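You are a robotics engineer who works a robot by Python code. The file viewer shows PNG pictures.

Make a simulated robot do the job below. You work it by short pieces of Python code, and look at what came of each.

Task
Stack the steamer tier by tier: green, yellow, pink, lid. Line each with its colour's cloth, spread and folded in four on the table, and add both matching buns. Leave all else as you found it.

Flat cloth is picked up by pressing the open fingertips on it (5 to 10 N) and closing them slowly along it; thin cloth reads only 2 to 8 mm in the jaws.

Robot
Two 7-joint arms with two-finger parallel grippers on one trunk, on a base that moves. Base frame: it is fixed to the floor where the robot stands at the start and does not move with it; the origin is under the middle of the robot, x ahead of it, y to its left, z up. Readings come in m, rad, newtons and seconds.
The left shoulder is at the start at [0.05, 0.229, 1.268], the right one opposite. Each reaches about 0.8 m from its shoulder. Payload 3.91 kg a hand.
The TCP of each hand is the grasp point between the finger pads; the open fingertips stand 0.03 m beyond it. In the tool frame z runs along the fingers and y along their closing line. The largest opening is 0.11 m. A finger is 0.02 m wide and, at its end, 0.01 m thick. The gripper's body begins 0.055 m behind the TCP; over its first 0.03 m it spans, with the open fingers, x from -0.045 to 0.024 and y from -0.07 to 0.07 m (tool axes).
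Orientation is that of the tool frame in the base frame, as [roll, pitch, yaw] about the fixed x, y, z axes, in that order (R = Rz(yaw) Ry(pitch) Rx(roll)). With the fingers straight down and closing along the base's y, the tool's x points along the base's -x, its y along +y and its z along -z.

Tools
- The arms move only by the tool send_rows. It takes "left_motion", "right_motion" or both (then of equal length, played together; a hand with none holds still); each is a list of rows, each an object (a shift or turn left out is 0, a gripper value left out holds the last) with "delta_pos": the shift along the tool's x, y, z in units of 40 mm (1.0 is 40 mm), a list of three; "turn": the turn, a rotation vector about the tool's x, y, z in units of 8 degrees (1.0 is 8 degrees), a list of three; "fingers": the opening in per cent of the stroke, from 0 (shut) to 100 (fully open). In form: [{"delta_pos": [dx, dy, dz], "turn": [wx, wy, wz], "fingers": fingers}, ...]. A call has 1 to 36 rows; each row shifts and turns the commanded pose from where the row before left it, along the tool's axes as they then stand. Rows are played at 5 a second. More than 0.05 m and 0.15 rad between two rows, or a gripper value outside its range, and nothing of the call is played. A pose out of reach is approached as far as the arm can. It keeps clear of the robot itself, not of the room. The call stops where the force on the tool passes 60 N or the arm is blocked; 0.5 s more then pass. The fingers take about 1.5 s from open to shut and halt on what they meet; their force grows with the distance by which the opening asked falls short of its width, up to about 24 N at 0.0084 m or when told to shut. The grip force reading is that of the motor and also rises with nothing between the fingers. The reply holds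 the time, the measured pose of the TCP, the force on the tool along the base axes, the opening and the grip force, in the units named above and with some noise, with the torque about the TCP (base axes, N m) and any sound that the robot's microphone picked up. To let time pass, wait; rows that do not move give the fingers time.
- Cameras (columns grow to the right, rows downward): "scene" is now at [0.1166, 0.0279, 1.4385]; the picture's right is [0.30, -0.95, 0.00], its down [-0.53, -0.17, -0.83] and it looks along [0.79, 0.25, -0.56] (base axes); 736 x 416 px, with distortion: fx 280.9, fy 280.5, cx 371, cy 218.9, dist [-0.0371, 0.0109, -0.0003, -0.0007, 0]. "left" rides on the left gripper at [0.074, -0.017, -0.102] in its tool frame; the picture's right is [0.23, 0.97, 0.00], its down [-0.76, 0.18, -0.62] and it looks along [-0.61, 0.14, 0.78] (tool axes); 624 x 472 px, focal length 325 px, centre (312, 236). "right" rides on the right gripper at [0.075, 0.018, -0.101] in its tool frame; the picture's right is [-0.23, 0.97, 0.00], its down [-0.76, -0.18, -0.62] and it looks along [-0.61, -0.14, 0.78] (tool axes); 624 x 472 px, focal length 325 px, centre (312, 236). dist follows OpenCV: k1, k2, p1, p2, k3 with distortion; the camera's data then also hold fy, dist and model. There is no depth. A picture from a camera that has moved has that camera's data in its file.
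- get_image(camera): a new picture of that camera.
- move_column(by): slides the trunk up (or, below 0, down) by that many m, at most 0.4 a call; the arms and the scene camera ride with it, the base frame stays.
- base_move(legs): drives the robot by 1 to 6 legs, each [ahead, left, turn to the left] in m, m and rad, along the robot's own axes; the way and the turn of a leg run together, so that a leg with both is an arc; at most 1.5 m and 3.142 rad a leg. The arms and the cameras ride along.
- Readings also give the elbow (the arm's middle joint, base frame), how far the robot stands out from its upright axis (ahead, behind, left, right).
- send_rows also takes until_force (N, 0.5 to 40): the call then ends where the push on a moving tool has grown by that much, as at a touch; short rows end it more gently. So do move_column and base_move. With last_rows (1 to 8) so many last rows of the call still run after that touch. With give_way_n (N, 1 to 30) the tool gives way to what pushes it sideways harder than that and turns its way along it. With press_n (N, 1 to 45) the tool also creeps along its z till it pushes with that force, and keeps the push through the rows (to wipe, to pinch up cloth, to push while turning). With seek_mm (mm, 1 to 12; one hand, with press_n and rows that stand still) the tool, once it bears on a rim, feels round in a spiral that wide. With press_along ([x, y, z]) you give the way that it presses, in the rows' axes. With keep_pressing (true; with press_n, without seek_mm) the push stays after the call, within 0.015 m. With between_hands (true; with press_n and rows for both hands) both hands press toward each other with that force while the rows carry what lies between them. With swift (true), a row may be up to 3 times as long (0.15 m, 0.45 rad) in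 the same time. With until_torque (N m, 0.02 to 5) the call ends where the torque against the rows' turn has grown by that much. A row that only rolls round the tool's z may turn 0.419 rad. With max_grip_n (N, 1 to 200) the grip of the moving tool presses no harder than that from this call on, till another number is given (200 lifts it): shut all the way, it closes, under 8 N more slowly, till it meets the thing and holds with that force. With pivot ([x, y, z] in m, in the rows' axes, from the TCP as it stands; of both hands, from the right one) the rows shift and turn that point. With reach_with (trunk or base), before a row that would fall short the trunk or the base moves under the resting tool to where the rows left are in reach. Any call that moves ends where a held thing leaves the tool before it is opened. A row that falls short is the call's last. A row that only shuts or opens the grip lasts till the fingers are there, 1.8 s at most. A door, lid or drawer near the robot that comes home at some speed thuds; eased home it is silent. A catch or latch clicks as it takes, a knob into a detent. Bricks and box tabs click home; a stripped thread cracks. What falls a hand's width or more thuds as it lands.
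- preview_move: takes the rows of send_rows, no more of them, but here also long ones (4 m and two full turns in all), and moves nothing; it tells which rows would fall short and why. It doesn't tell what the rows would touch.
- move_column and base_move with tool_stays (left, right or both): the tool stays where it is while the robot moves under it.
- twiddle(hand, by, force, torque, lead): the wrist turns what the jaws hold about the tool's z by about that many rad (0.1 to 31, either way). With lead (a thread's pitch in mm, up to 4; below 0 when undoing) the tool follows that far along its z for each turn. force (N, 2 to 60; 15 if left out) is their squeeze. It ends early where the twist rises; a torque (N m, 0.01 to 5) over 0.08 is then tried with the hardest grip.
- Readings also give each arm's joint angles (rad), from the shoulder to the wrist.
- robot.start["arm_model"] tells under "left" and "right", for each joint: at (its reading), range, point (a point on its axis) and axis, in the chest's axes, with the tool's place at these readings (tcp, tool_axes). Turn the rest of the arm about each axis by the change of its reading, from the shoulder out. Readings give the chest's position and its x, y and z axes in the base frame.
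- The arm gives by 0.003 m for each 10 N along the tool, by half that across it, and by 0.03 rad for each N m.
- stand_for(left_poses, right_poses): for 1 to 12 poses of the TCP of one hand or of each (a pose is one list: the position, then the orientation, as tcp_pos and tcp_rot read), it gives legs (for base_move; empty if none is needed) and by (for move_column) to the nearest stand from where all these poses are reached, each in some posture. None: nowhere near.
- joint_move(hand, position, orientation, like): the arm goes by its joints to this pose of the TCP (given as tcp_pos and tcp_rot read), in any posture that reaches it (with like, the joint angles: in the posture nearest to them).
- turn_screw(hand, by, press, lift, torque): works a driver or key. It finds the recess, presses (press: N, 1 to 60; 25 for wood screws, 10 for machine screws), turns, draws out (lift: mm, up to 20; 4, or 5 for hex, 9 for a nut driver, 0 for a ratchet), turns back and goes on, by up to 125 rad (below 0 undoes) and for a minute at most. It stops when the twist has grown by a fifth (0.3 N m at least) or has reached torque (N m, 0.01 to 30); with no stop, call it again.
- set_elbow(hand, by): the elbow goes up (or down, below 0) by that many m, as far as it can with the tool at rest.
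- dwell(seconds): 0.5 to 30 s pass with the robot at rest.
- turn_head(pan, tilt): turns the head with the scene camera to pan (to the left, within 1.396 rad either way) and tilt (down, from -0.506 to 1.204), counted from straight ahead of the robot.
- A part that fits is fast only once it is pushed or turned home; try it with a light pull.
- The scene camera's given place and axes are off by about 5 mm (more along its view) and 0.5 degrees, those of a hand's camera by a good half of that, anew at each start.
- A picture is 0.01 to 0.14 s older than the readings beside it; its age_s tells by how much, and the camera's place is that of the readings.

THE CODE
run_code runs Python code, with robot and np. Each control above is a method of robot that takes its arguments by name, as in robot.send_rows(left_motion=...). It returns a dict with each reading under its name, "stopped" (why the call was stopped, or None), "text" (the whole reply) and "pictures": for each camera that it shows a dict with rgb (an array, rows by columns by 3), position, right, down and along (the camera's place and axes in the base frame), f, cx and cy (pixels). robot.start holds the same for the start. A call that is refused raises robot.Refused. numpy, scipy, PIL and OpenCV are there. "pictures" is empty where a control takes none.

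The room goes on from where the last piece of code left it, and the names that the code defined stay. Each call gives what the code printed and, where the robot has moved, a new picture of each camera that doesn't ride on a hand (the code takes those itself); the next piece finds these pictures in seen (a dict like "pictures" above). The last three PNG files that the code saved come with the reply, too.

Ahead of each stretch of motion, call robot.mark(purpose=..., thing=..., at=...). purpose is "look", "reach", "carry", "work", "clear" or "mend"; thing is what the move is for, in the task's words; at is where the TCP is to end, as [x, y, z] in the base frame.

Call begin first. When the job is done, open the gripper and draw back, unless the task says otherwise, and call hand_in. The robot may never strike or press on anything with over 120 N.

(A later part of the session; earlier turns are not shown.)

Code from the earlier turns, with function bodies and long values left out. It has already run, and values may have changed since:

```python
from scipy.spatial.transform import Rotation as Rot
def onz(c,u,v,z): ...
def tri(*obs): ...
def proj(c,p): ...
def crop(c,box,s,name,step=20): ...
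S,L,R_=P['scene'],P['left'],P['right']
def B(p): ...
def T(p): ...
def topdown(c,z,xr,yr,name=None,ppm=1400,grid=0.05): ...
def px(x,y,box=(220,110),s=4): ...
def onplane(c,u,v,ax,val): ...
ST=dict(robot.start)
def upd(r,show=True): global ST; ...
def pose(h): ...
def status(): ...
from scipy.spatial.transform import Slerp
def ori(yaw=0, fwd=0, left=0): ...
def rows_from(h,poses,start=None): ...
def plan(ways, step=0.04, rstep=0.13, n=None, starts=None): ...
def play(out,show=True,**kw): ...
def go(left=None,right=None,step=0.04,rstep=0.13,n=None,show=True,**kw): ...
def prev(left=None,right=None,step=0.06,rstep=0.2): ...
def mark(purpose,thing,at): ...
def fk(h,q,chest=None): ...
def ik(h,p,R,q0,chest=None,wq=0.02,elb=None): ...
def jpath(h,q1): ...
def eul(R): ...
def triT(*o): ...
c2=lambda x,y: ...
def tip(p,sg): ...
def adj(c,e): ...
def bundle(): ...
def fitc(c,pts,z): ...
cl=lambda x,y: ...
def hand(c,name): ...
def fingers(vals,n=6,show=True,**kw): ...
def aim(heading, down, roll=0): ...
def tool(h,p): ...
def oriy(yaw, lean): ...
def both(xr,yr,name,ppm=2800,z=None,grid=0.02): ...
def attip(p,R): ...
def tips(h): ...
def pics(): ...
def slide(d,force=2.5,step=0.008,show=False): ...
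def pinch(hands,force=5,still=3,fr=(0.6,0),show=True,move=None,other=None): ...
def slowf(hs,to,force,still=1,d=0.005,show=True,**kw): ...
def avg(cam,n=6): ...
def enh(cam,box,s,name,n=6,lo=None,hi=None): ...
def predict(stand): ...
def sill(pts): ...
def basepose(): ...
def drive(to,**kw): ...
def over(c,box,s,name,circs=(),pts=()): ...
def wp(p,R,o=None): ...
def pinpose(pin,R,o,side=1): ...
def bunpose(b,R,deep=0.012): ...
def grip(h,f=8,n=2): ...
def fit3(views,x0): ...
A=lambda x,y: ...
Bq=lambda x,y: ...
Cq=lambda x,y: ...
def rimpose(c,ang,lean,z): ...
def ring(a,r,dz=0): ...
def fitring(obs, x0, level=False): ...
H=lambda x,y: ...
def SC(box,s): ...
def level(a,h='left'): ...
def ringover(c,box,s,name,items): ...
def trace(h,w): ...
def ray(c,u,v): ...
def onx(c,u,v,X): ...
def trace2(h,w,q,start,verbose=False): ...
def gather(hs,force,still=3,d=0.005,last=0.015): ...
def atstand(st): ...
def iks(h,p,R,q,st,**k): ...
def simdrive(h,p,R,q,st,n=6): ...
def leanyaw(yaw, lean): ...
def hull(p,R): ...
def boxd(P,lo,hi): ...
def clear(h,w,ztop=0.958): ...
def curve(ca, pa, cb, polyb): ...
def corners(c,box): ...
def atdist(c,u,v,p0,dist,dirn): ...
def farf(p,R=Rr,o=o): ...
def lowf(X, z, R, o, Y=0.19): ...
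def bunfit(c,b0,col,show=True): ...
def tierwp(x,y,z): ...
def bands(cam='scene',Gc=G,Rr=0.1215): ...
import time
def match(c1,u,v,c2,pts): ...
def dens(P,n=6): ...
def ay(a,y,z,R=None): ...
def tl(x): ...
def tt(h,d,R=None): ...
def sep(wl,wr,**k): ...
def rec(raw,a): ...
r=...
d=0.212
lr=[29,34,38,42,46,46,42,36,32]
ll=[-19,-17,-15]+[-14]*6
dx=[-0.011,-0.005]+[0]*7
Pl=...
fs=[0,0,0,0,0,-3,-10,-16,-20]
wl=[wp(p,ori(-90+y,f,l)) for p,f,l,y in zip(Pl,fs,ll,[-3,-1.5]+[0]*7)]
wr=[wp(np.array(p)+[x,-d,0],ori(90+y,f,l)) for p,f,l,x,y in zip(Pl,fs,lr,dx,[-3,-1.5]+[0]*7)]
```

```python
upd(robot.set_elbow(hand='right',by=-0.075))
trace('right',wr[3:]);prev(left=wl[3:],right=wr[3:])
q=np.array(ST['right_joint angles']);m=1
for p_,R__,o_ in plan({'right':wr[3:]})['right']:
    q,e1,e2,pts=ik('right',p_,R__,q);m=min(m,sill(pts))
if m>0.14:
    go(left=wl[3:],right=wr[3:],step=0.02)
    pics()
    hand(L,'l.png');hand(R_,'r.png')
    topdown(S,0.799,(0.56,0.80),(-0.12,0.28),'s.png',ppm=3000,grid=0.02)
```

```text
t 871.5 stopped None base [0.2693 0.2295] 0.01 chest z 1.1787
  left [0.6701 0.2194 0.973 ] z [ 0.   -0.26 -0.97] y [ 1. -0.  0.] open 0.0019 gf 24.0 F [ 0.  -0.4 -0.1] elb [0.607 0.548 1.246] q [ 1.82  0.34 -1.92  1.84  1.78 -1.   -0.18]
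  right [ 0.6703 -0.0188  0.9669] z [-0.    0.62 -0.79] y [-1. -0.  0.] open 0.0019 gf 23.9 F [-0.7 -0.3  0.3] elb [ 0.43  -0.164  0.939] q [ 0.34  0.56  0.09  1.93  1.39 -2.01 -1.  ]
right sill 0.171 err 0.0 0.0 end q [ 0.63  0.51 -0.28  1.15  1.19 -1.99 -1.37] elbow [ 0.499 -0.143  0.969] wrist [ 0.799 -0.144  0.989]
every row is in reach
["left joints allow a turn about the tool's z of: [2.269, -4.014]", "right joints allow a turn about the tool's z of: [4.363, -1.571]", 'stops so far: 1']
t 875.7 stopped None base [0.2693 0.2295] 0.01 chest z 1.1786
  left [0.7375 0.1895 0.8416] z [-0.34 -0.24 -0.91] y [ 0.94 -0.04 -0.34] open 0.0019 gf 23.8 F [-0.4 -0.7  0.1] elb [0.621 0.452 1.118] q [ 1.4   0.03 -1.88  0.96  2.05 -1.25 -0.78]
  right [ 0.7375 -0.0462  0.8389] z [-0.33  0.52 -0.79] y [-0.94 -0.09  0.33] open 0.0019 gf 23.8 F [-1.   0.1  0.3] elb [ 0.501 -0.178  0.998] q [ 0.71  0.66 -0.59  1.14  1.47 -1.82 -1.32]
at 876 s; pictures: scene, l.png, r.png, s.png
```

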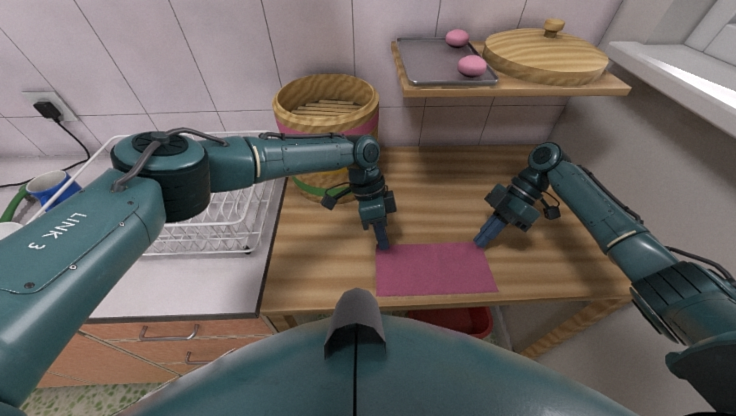

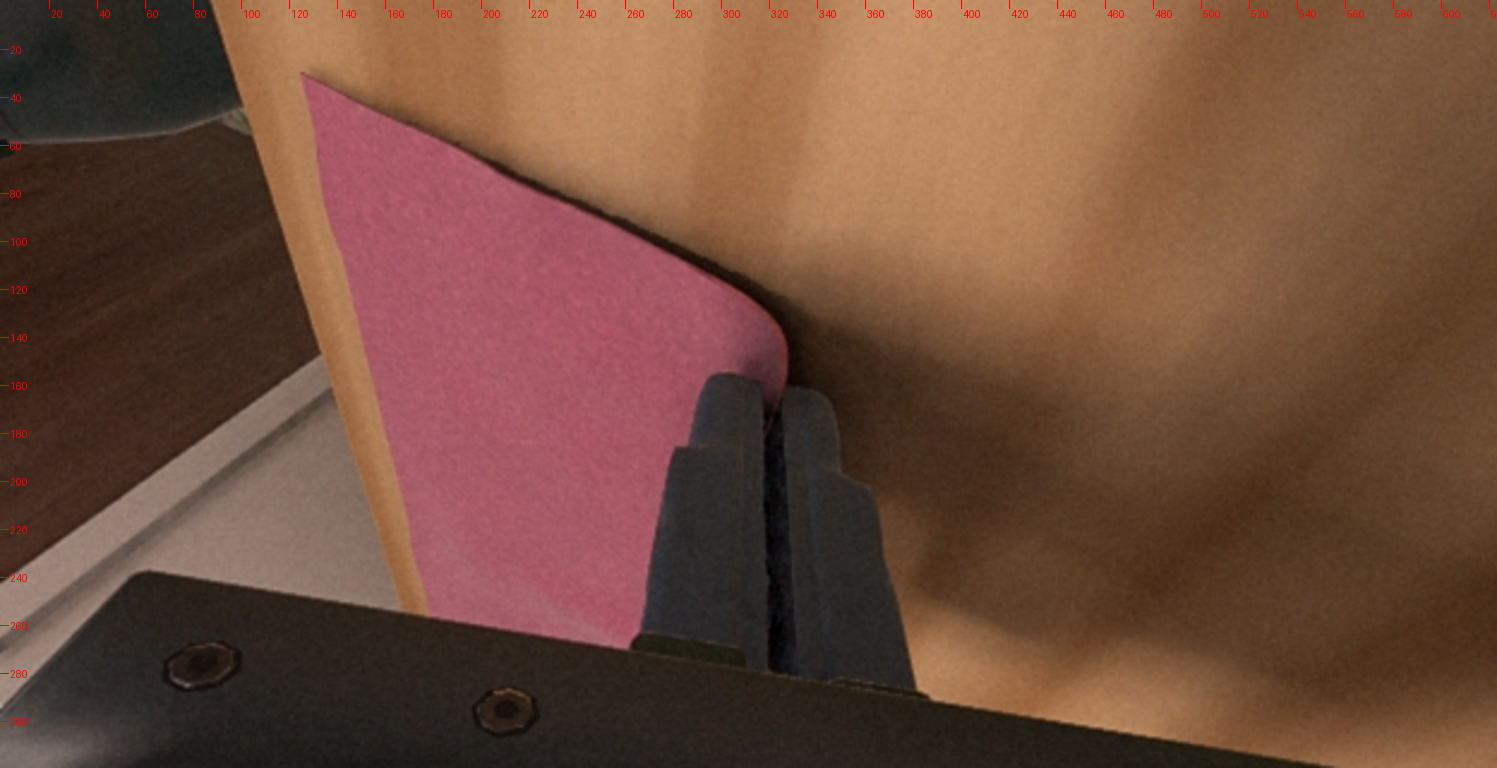

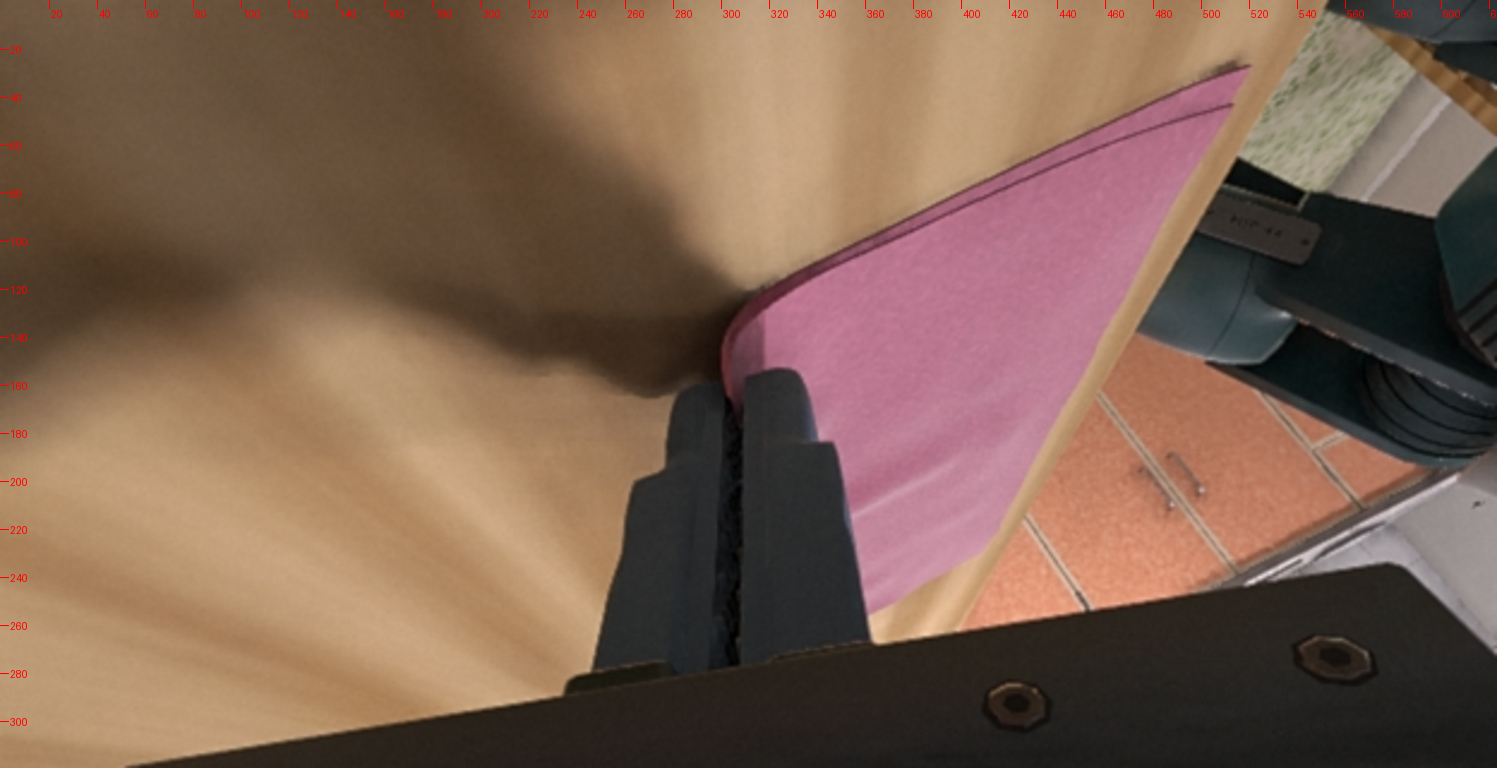

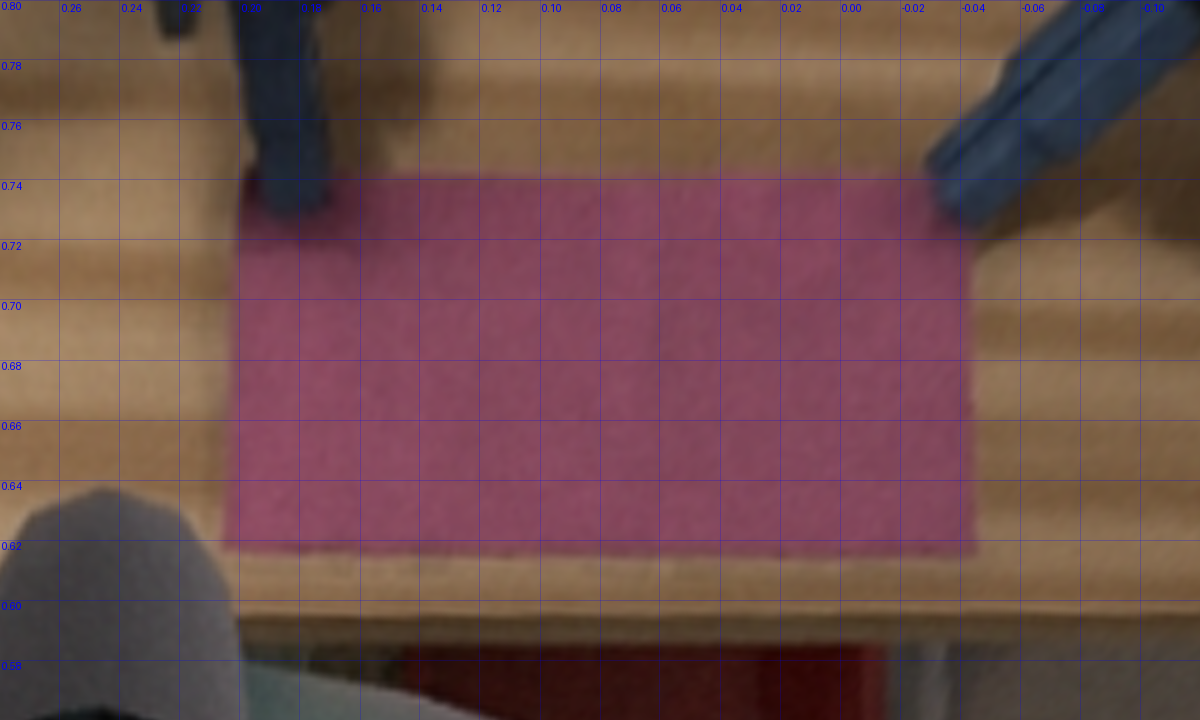

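```python
mark('clear','pink cloth',(0.74,0.18,0.89))
upd(robot.send_rows(left_motion=[{'fingers':19}],right_motion=[{'fingers':19}]),False)
wl=[wp((0.737,0.184,0.852),ori(-90,-16,-12),0.021),wp((0.715,0.14,0.885),ori(-48,-6,-6),0.056),wp((0.677,0.08,0.868),oriy(0,0),0.056)]
wr=[wp((0.738,-0.042,0.85),ori(90,-17,32),0.021),wp((0.745,-0.075,0.88),ori(90,-2,31),0.021),(np.array([0.745,-0.11,0.915]),ori(90,12,30),0.021)]
clear('left',wl,1.036);trace('left',wl);trace('right',wr);prev(left=wl,right=wr)
```

```text
left shelf, stack, back wall, right wall [0.102 0.045 0.275 0.38 ]
left sill 0.408 err 0.0 0.0 end q [ 1.76 -0.36 -2.14  1.17  2.03 -1.08  1.34] elbow [0.599 0.338 1.222] wrist [0.677 0.08  1.088]
right sill 0.098 err 0.0 0.0 end q [ 0.41  0.96 -0.27  1.62  1.48 -1.46 -1.33] elbow [ 0.415 -0.25   1.021] wrist [ 0.707 -0.204  1.076]
every row is in reach
at 877 s; pictures: scene
```

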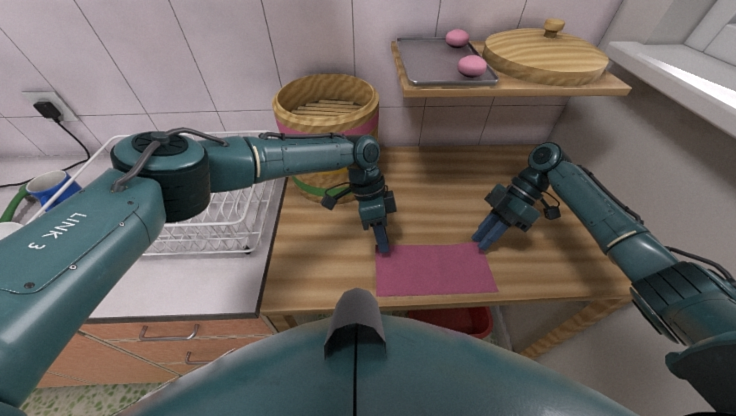

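```python
for end in [(np.array([0.80,-0.10,0.925]),ori(35,27,10),0.021),(np.array([0.80,-0.085,0.915]),ori(60,20,15),0.021),(np.array([0.79,-0.08,0.91]),ori(80,15,20),0.021)]:
    mid=Slerp([0,1],Rot.from_matrix([wr[0][1],end[1]]))(0.5).as_matrix()
    trace('right',[wr[0],wp((0.77,-0.06,0.875),mid,0.021),end])
```

```text
right sill 0.121 err 0.0 0.0 end q [ 0.51  0.86 -0.36  1.74  0.97 -1.39 -0.21] elbow [ 0.442 -0.228  1.006] wrist [ 0.714 -0.132  1.092]
right sill 0.124 err 0.0 0.0 end q [ 0.59  0.84 -0.44  1.64  1.1  -1.44 -0.67] elbow [ 0.459 -0.223  1.012] wrist [ 0.736 -0.133  1.087]
right sill 0.123 err 0.0 0.0 end q [ 0.61  0.85 -0.45  1.6   1.22 -1.47 -1.04] elbow [ 0.46  -0.224  1.015] wrist [ 0.742 -0.144  1.082]
at 877 s; pictures: none, as the robot has not moved
```

```python
def sillmin(w):
    q=np.array(ST['right_joint angles']);m=1
    for p_,R__,o_ in plan({'right':w})['right']:
        q,e1,e2,pts=ik('right',p_,R__,q);m=min(m,sill(pts))
    return m
upd(robot.set_elbow(hand='right',by=-0.05))
end=(np.array([0.80,-0.10,0.925]),ori(35,27,10),0.021)
mid=Slerp([0,1],Rot.from_matrix([wr[0][1],end[1]]))(0.5).as_matrix()
wr=[wr[0],wp((0.77,-0.065,0.878),mid,0.021),end]
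m=sillmin(wr);print(m)
if m>0.15:
    mark('reach','pink cloth: second fold',wl[-1][0])
    go(left=wl,right=wr,step=0.03,rstep=0.14)
    pics()
    topdown(S,0.80,(0.56,0.80),(-0.12,0.28),'s.png',ppm=3000,grid=0.02)
    topdown(L,0.80,(0.56,0.80),(-0.12,0.28),'l.png',ppm=3000,grid=0.02)
```

```text
t 877.5 stopped None base [0.2693 0.2295] 0.01 chest z 1.1784
  left [0.7375 0.1896 0.8416] z [-0.34 -0.24 -0.91] y [ 0.94 -0.04 -0.34] open 0.0209 gf 0.1 F [-0.4 -0.7  0. ] elb [0.621 0.452 1.118] q [ 1.4   0.03 -1.88  0.96  2.05 -1.25 -0.78]
  right [ 0.7369 -0.0455  0.8384] z [-0.33  0.52 -0.79] y [-0.94 -0.09  0.33] open 0.0209 gf 0.1 F [-0.4 -0.1  0.2] elb [ 0.499 -0.147  0.97 ] q [ 0.63  0.52 -0.31  1.15  1.23 -1.97 -1.36]
0.163
["left joints allow a turn about the tool's z of: [4.363, -1.571]", "right joints allow a turn about the tool's z of: [4.189, -2.967]", 'stops so far: 1']
t 880.8 stopped None base [0.2693 0.2295] 0.01 chest z 1.1775
  left [0.6777 0.0801 0.8983] z [-0.  0. -1.] y [-0.  1.  0.] open 0.0559 gf 0.1 F [ 0.4 -0.1  0.4] elb [0.608 0.351 1.194] q [ 1.66 -0.3  -2.    1.16  1.84 -1.2   1.39]
  right [ 0.7999 -0.1001  0.9257] z [ 0.45  0.17 -0.88] y [-0.55  0.83 -0.13] open 0.0209 gf 0.1 F [-1.   0.1  0.5] elb [ 0.443 -0.224  1.002] q [ 0.5   0.84 -0.34  1.75  0.95 -1.41 -0.22]
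at 881 s; pictures: scene, s.png, l.png
```

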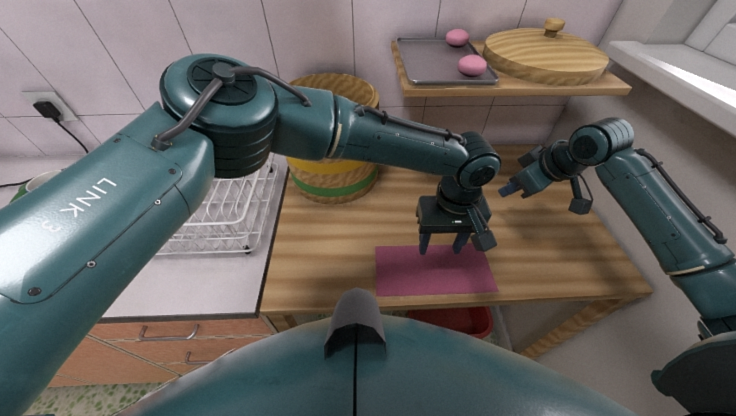

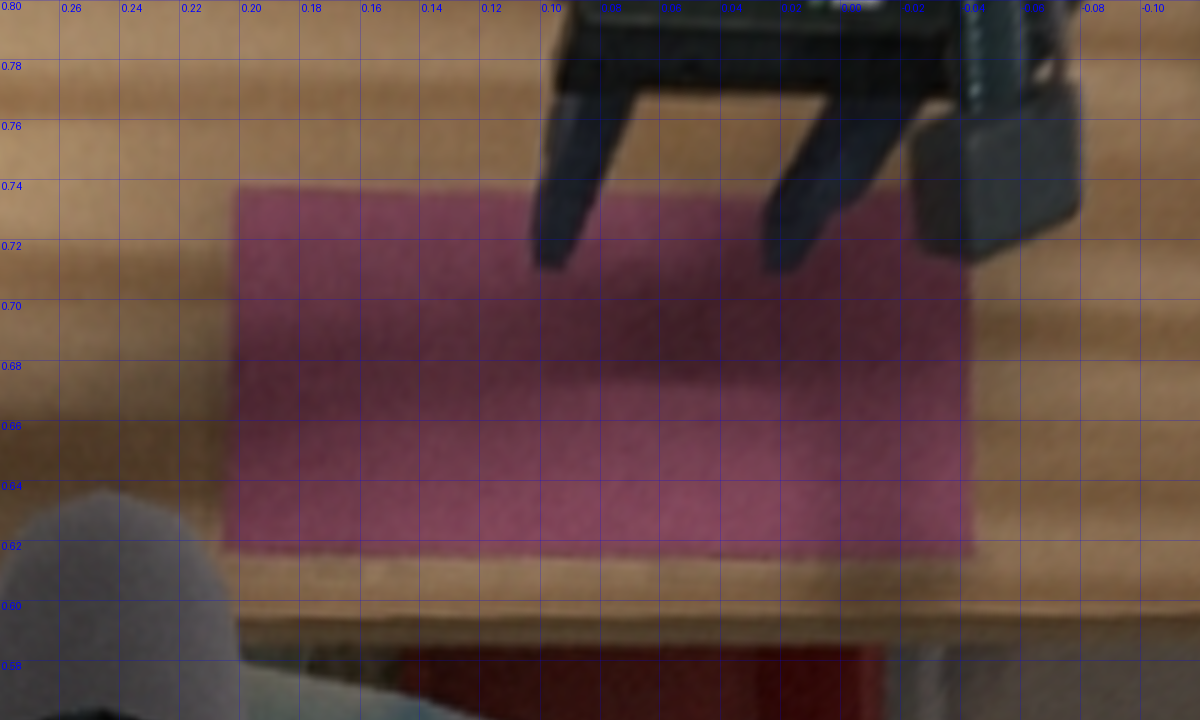

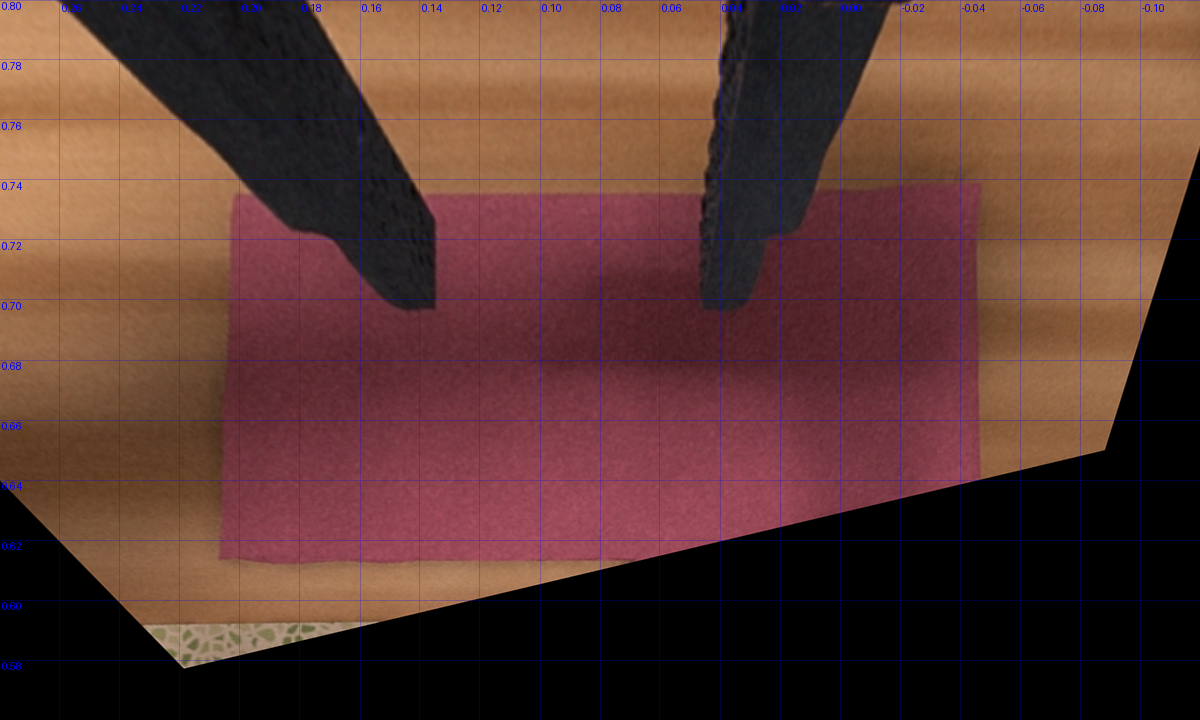

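```python
wl=[wp((0.674,0.079,0.809),oriy(0,0),0.056)]
mark('reach','pink cloth: second fold',wl[-1][0])
go(left=wl,step=0.02,show=False)
slowf(['left'],0.014,10,still=4)
r=upd(robot.send_rows(left_motion=[{'fingers':0}],max_grip_n=200))
pics()
hand(L,'l.png')
topdown(S,0.80,(0.56,0.80),(-0.12,0.28),'s.png',ppm=3000,grid=0.02)
```

```text
["left joints allow a turn about the tool's z of: [4.363, -1.571]", 'stops so far: 1']
t 885.4 stopped None base [0.2693 0.2295] 0.01 chest z 1.1771
  left [0.6739 0.077  0.8297] z [ 0.   -0.01 -1.  ] y [ 0.01  1.   -0.01] open 0.0138 gf 1.3 F [-0.2 -1.8 10.6] elb [0.603 0.347 1.132] q [ 1.44 -0.32 -1.99  1.07  1.64 -1.17  1.38]
  right [ 0.7994 -0.1     0.9262] z [ 0.45  0.16 -0.88] y [-0.55  0.83 -0.13] open 0.0209 gf 0.0 F [-0.9  0.3  0.5] elb [ 0.443 -0.224  1.   ] q [ 0.5   0.84 -0.33  1.75  0.95 -1.42 -0.23]
['stops so far: 1']
t 890.6 stopped None base [0.2693 0.2295] 0.01 chest z 1.177
  left [0.6738 0.0773 0.8297] z [-0. -0. -1.] y [ 0.01  1.   -0.  ] open 0.005 gf 2.8 F [ 0.1 -0.5  8.9] elb [0.603 0.347 1.132] q [ 1.44 -0.32 -1.99  1.06  1.65 -1.18  1.37]
  right [ 0.7997 -0.0999  0.926 ] z [ 0.45  0.16 -0.88] y [-0.55  0.83 -0.13] open 0.0209 gf 0.1 F [-0.9  0.2  0.4] elb [ 0.443 -0.224  1.   ] q [ 0.5   0.84 -0.33  1.75  0.95 -1.42 -0.23]
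at 891 s; pictures: scene, l.png, s.png
```

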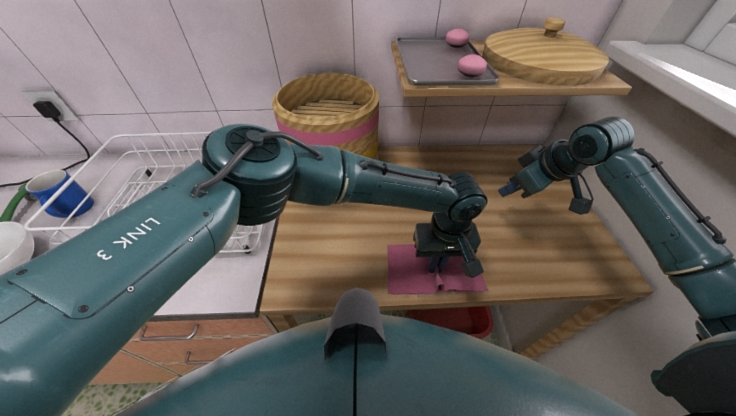

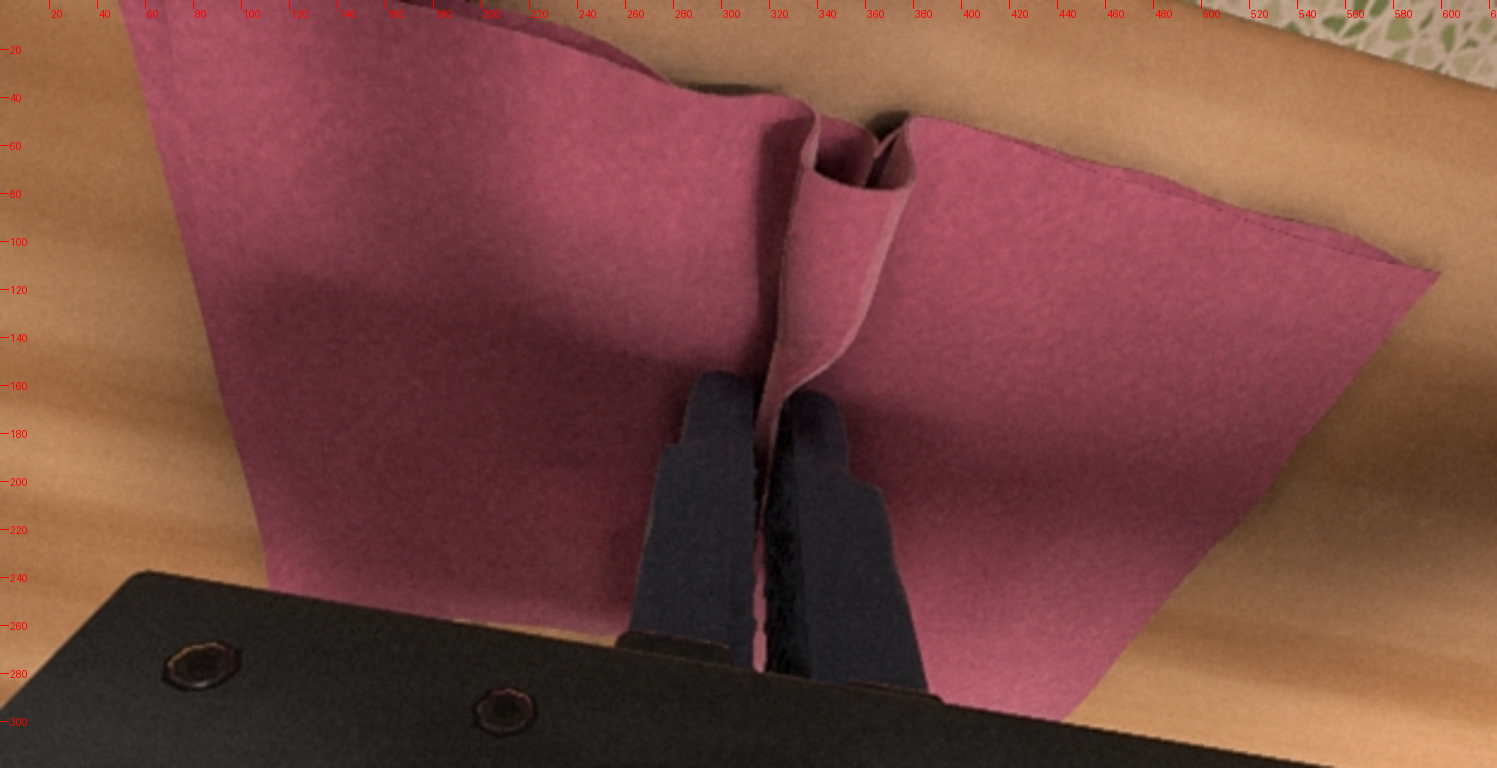

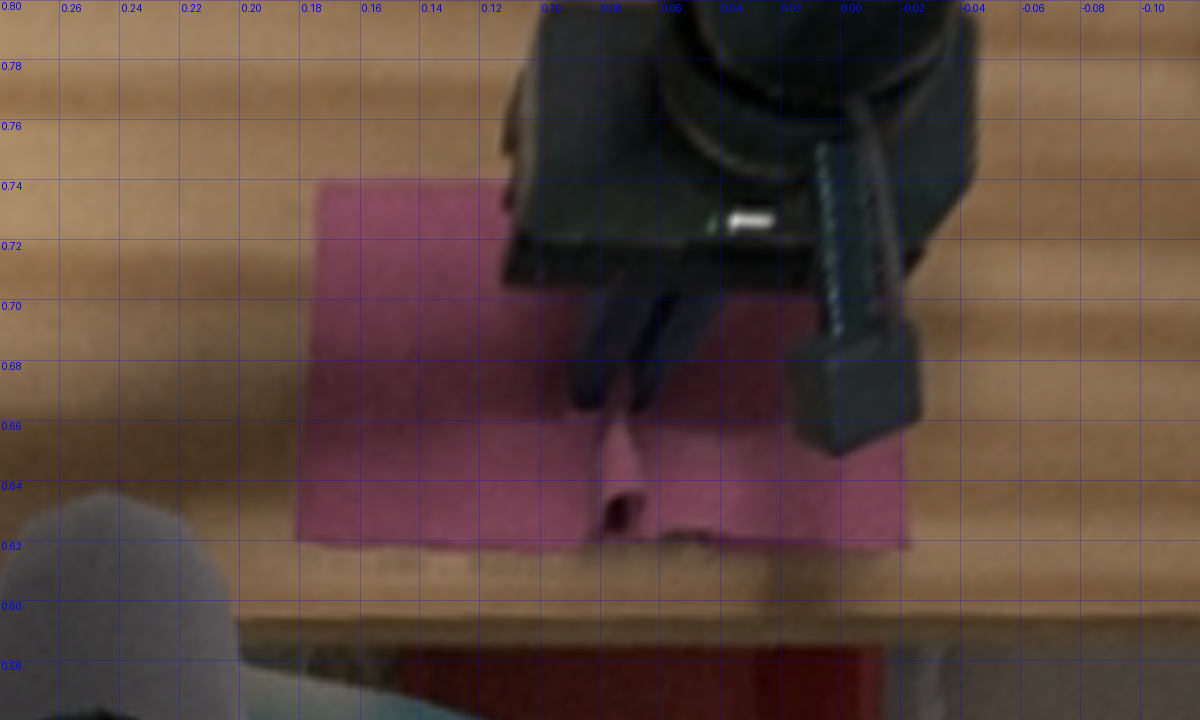

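```python
r=upd(robot.send_rows(left_motion=[{'delta_pos':[0,0,-0.025],'fingers':0}]*2,max_grip_n=200))
wl=[wp((0.672,0.085,0.86),oriy(0,0)),wp((0.665,0.105,0.925),oriy(-10,0)),wp((0.635,0.15,0.95),oriy(-55,0)),wp((0.595,0.178,0.945),oriy(-90,0))]
trace('left',wl);prev(left=wl)
if ST['left_gripper_force']>15 and ST['left_opening']>0.0022:
    mark('work','pink cloth: second fold',(0.73,0.19,0.84))
    go(left=wl,step=0.025,rstep=0.12)
    time.sleep(1)
    pics()
    hand(L,'l.png');hand(R_,'r.png')
    crop(S,(300,190,500,340),6,'s.png',10)
```

```text
t 891.1 stopped None base [0.2693 0.2295] 0.01 chest z 1.177
  left [0.6738 0.0775 0.8297] z [-0. -0. -1.] y [ 0.01  1.   -0.  ] open 0.0046 gf 2.2 F [ 0.2 -0.8  6.1] elb [0.603 0.347 1.131] q [ 1.44 -0.32 -1.99  1.06  1.65 -1.18  1.37]
  right [ 0.7998 -0.1     0.926 ] z [ 0.45  0.16 -0.88] y [-0.55  0.83 -0.13] open 0.0209 gf 0.0 F [-0.8  0.2  0.5] elb [ 0.443 -0.224  1.   ] q [ 0.5   0.84 -0.33  1.75  0.95 -1.42 -0.23]
left sill 0.409 err 0.0 0.0 end q [ 1.73  0.09 -1.75  1.86  1.68 -1.37  0.16] elbow [0.623 0.472 1.223] wrist [0.595 0.178 1.165]
every row is in reach
at 891 s; pictures: scene
```

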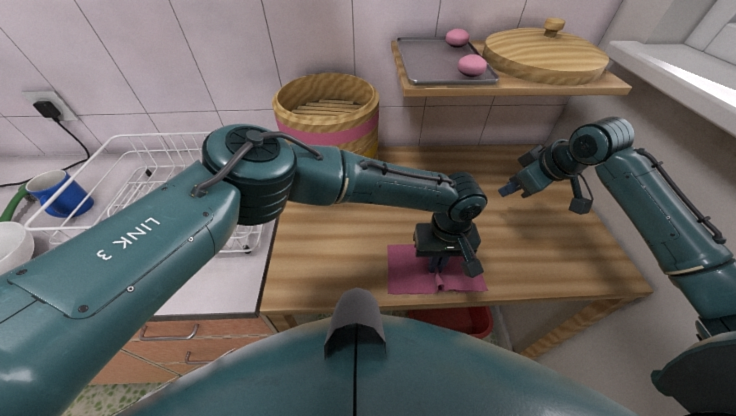

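```python
r=upd(robot.send_rows(left_motion=[{'delta_pos':[0,0,-0.02],'fingers':0}]*2+[{'delta_pos':[0,0,0],'fingers':0}]*2,max_grip_n=200))
if ST['left_gripper_force']>15 and ST['left_opening']>0.0022:
    mark('work','pink cloth: second fold',(0.73,0.19,0.84))
    go(left=wl,step=0.025,rstep=0.12)
    time.sleep(1)
    pics()
    hand(L,'l.png');hand(R_,'r.png')
    crop(S,(300,190,500,340),6,'s.png',10)
```

```text
t 892.0 stopped None base [0.2693 0.2295] 0.01 chest z 1.1769
  left [0.6739 0.0784 0.8297] z [-0.  0. -1.] y [0. 1. 0.] open 0.0025 gf 23.7 F [-0.2 -0.7  2.5] elb [0.603 0.348 1.132] q [ 1.44 -0.32 -1.99  1.07  1.65 -1.18  1.38]
  right [ 0.8    -0.1     0.9259] z [ 0.45  0.16 -0.88] y [-0.55  0.83 -0.13] open 0.0209 gf 0.1 F [-0.6  0.   0.4] elb [ 0.443 -0.224  1.   ] q [ 0.5   0.84 -0.33  1.75  0.95 -1.42 -0.23]
["left joints allow a turn about the tool's z of: [3.142, -3.491]", 'stops so far: 1']
t 896.2 stopped None base [0.2693 0.2295] 0.01 chest z 1.1763
  left [0.5941 0.1778 0.9736] z [ 0.01 -0.   -1.  ] y [ 1.   -0.    0.01] open 0.0024 gf 24.0 F [ 0.3 -0.3 -0.2] elb [0.623 0.472 1.222] q [ 1.73  0.09 -1.75  1.87  1.67 -1.37  0.17]
  right [ 0.8    -0.1001  0.9256] z [ 0.45  0.16 -0.88] y [-0.55  0.83 -0.13] open 0.0209 gf 0.0 F [-0.7  0.2  0.6] elb [ 0.443 -0.224  1.   ] q [ 0.5   0.84 -0.33  1.75  0.95 -1.42 -0.23]
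at 897 s; pictures: scene, l.png, r.png, s.png
```

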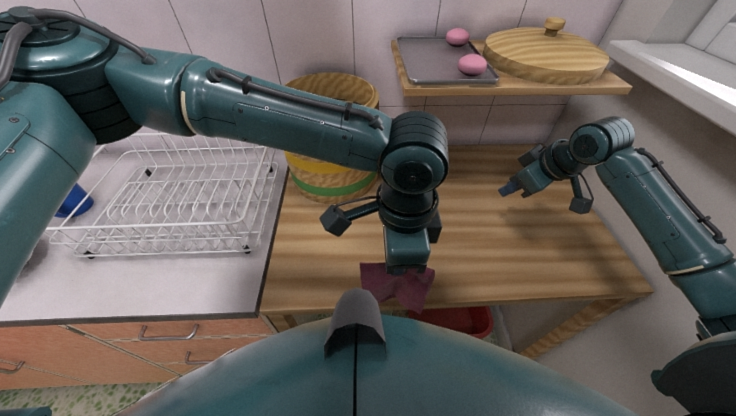

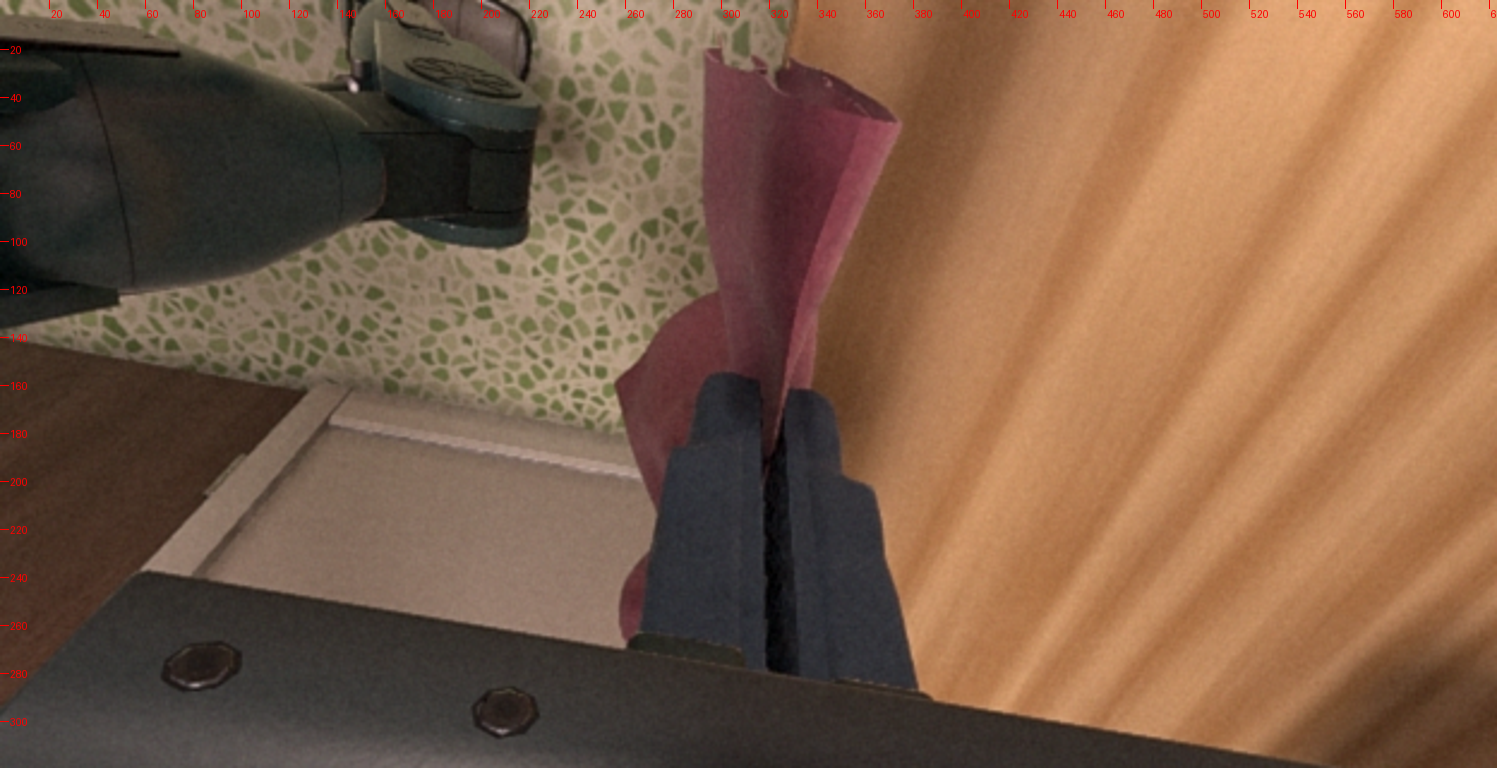

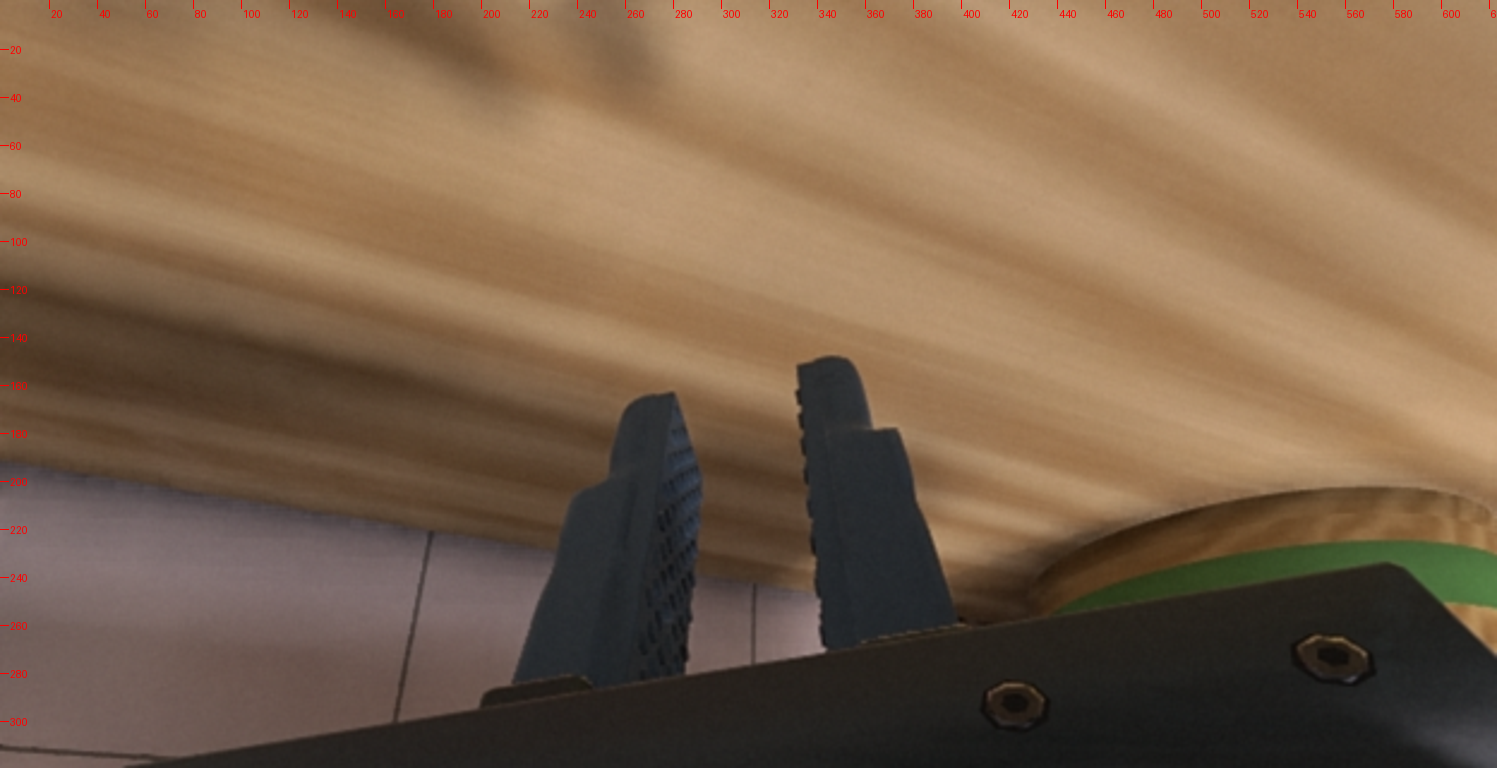

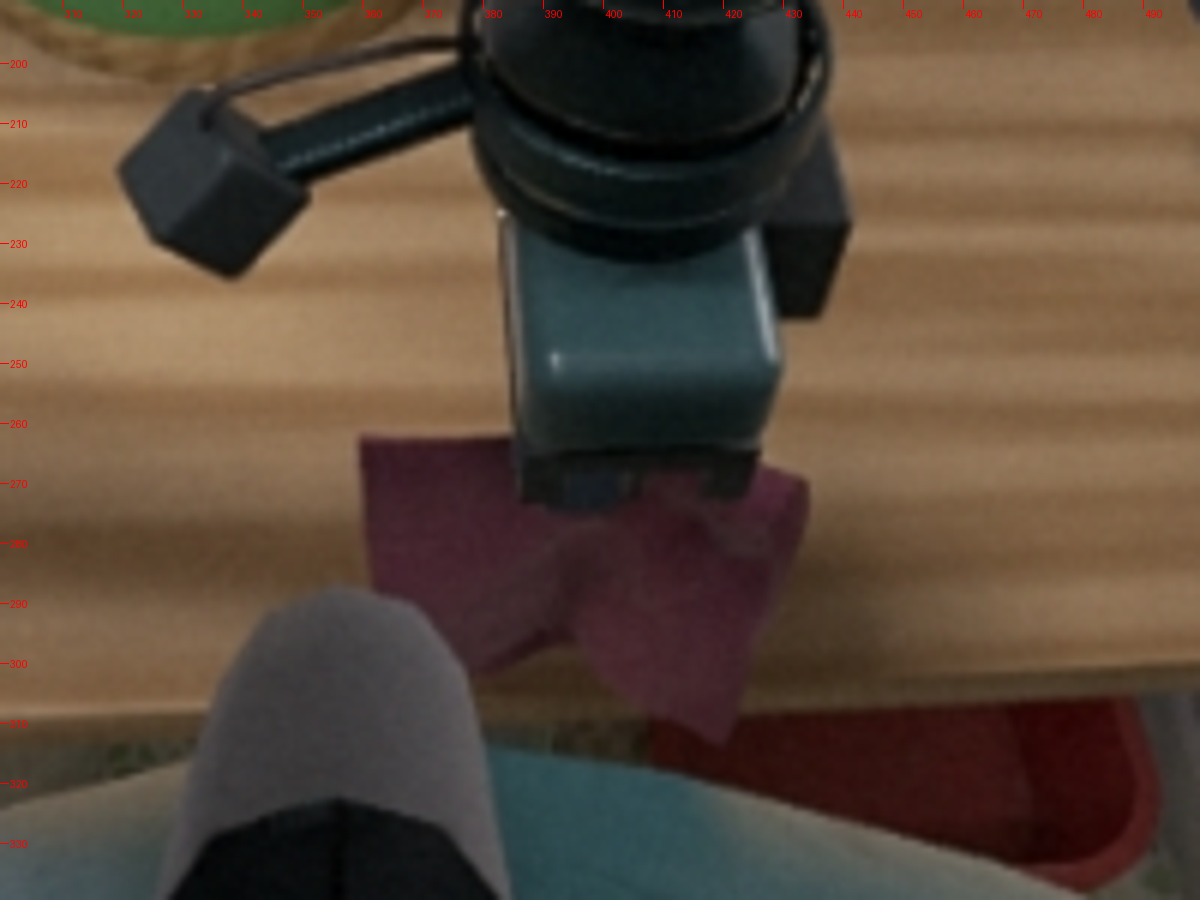

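```python
Pl=[(0.562,0.183,0.915),(0.556,0.185,0.872),(0.62,0.186,0.86),(0.685,0.186,0.845),(0.712,0.186,0.825),(0.73,0.186,0.809)]
wl=[wp(p,ori(-90,f,0)) for p,f in zip(Pl,[0,0,-8,-17,-22,-24])]
clear('left',wl,1.036);trace('left',wl);prev(left=wl)
go(left=wl,step=0.016)
pics()
hand(L,'l.png')
topdown(S,0.802,(0.56,0.80),(0.06,0.32),'s.png',ppm=4000,grid=0.02)
topdown(L,0.802,(0.56,0.80),(0.06,0.32),'l2.png',ppm=4000,grid=0.02)
```

```text
left shelf, stack, back wall, right wall [0.144 0.051 0.269 0.504]
left sill 0.51 err 0.0 0.0 end q [ 1.32 -0.21 -1.79  0.58  1.87 -1.57 -0.81] elbow [0.606 0.379 1.097] wrist [0.819 0.186 1.01 ]
every row is in reach
["left joints allow a turn about the tool's z of: [2.094, -3.84]", 'stops so far: 1']
t 901.1 stopped None base [0.2693 0.2295] 0.01 chest z 1.1764
  left [0.7416 0.1871 0.8362] z [-0.41 -0.   -0.91] y [ 0.91  0.   -0.41] open 0.0024 gf 24.1 F [-0.2 -0.9  1.2] elb [0.606 0.38  1.098] q [ 1.32 -0.2  -1.79  0.59  1.87 -1.57 -0.81]
  right [ 0.8001 -0.1     0.9257] z [ 0.45  0.16 -0.88] y [-0.55  0.83 -0.13] open 0.0209 gf 0.1 F [-0.8  0.1  0.4] elb [ 0.443 -0.224  1.   ] q [ 0.5   0.84 -0.33  1.75  0.95 -1.42 -0.23]
at 901 s; pictures: scene, l.png, s.png, l2.png
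```

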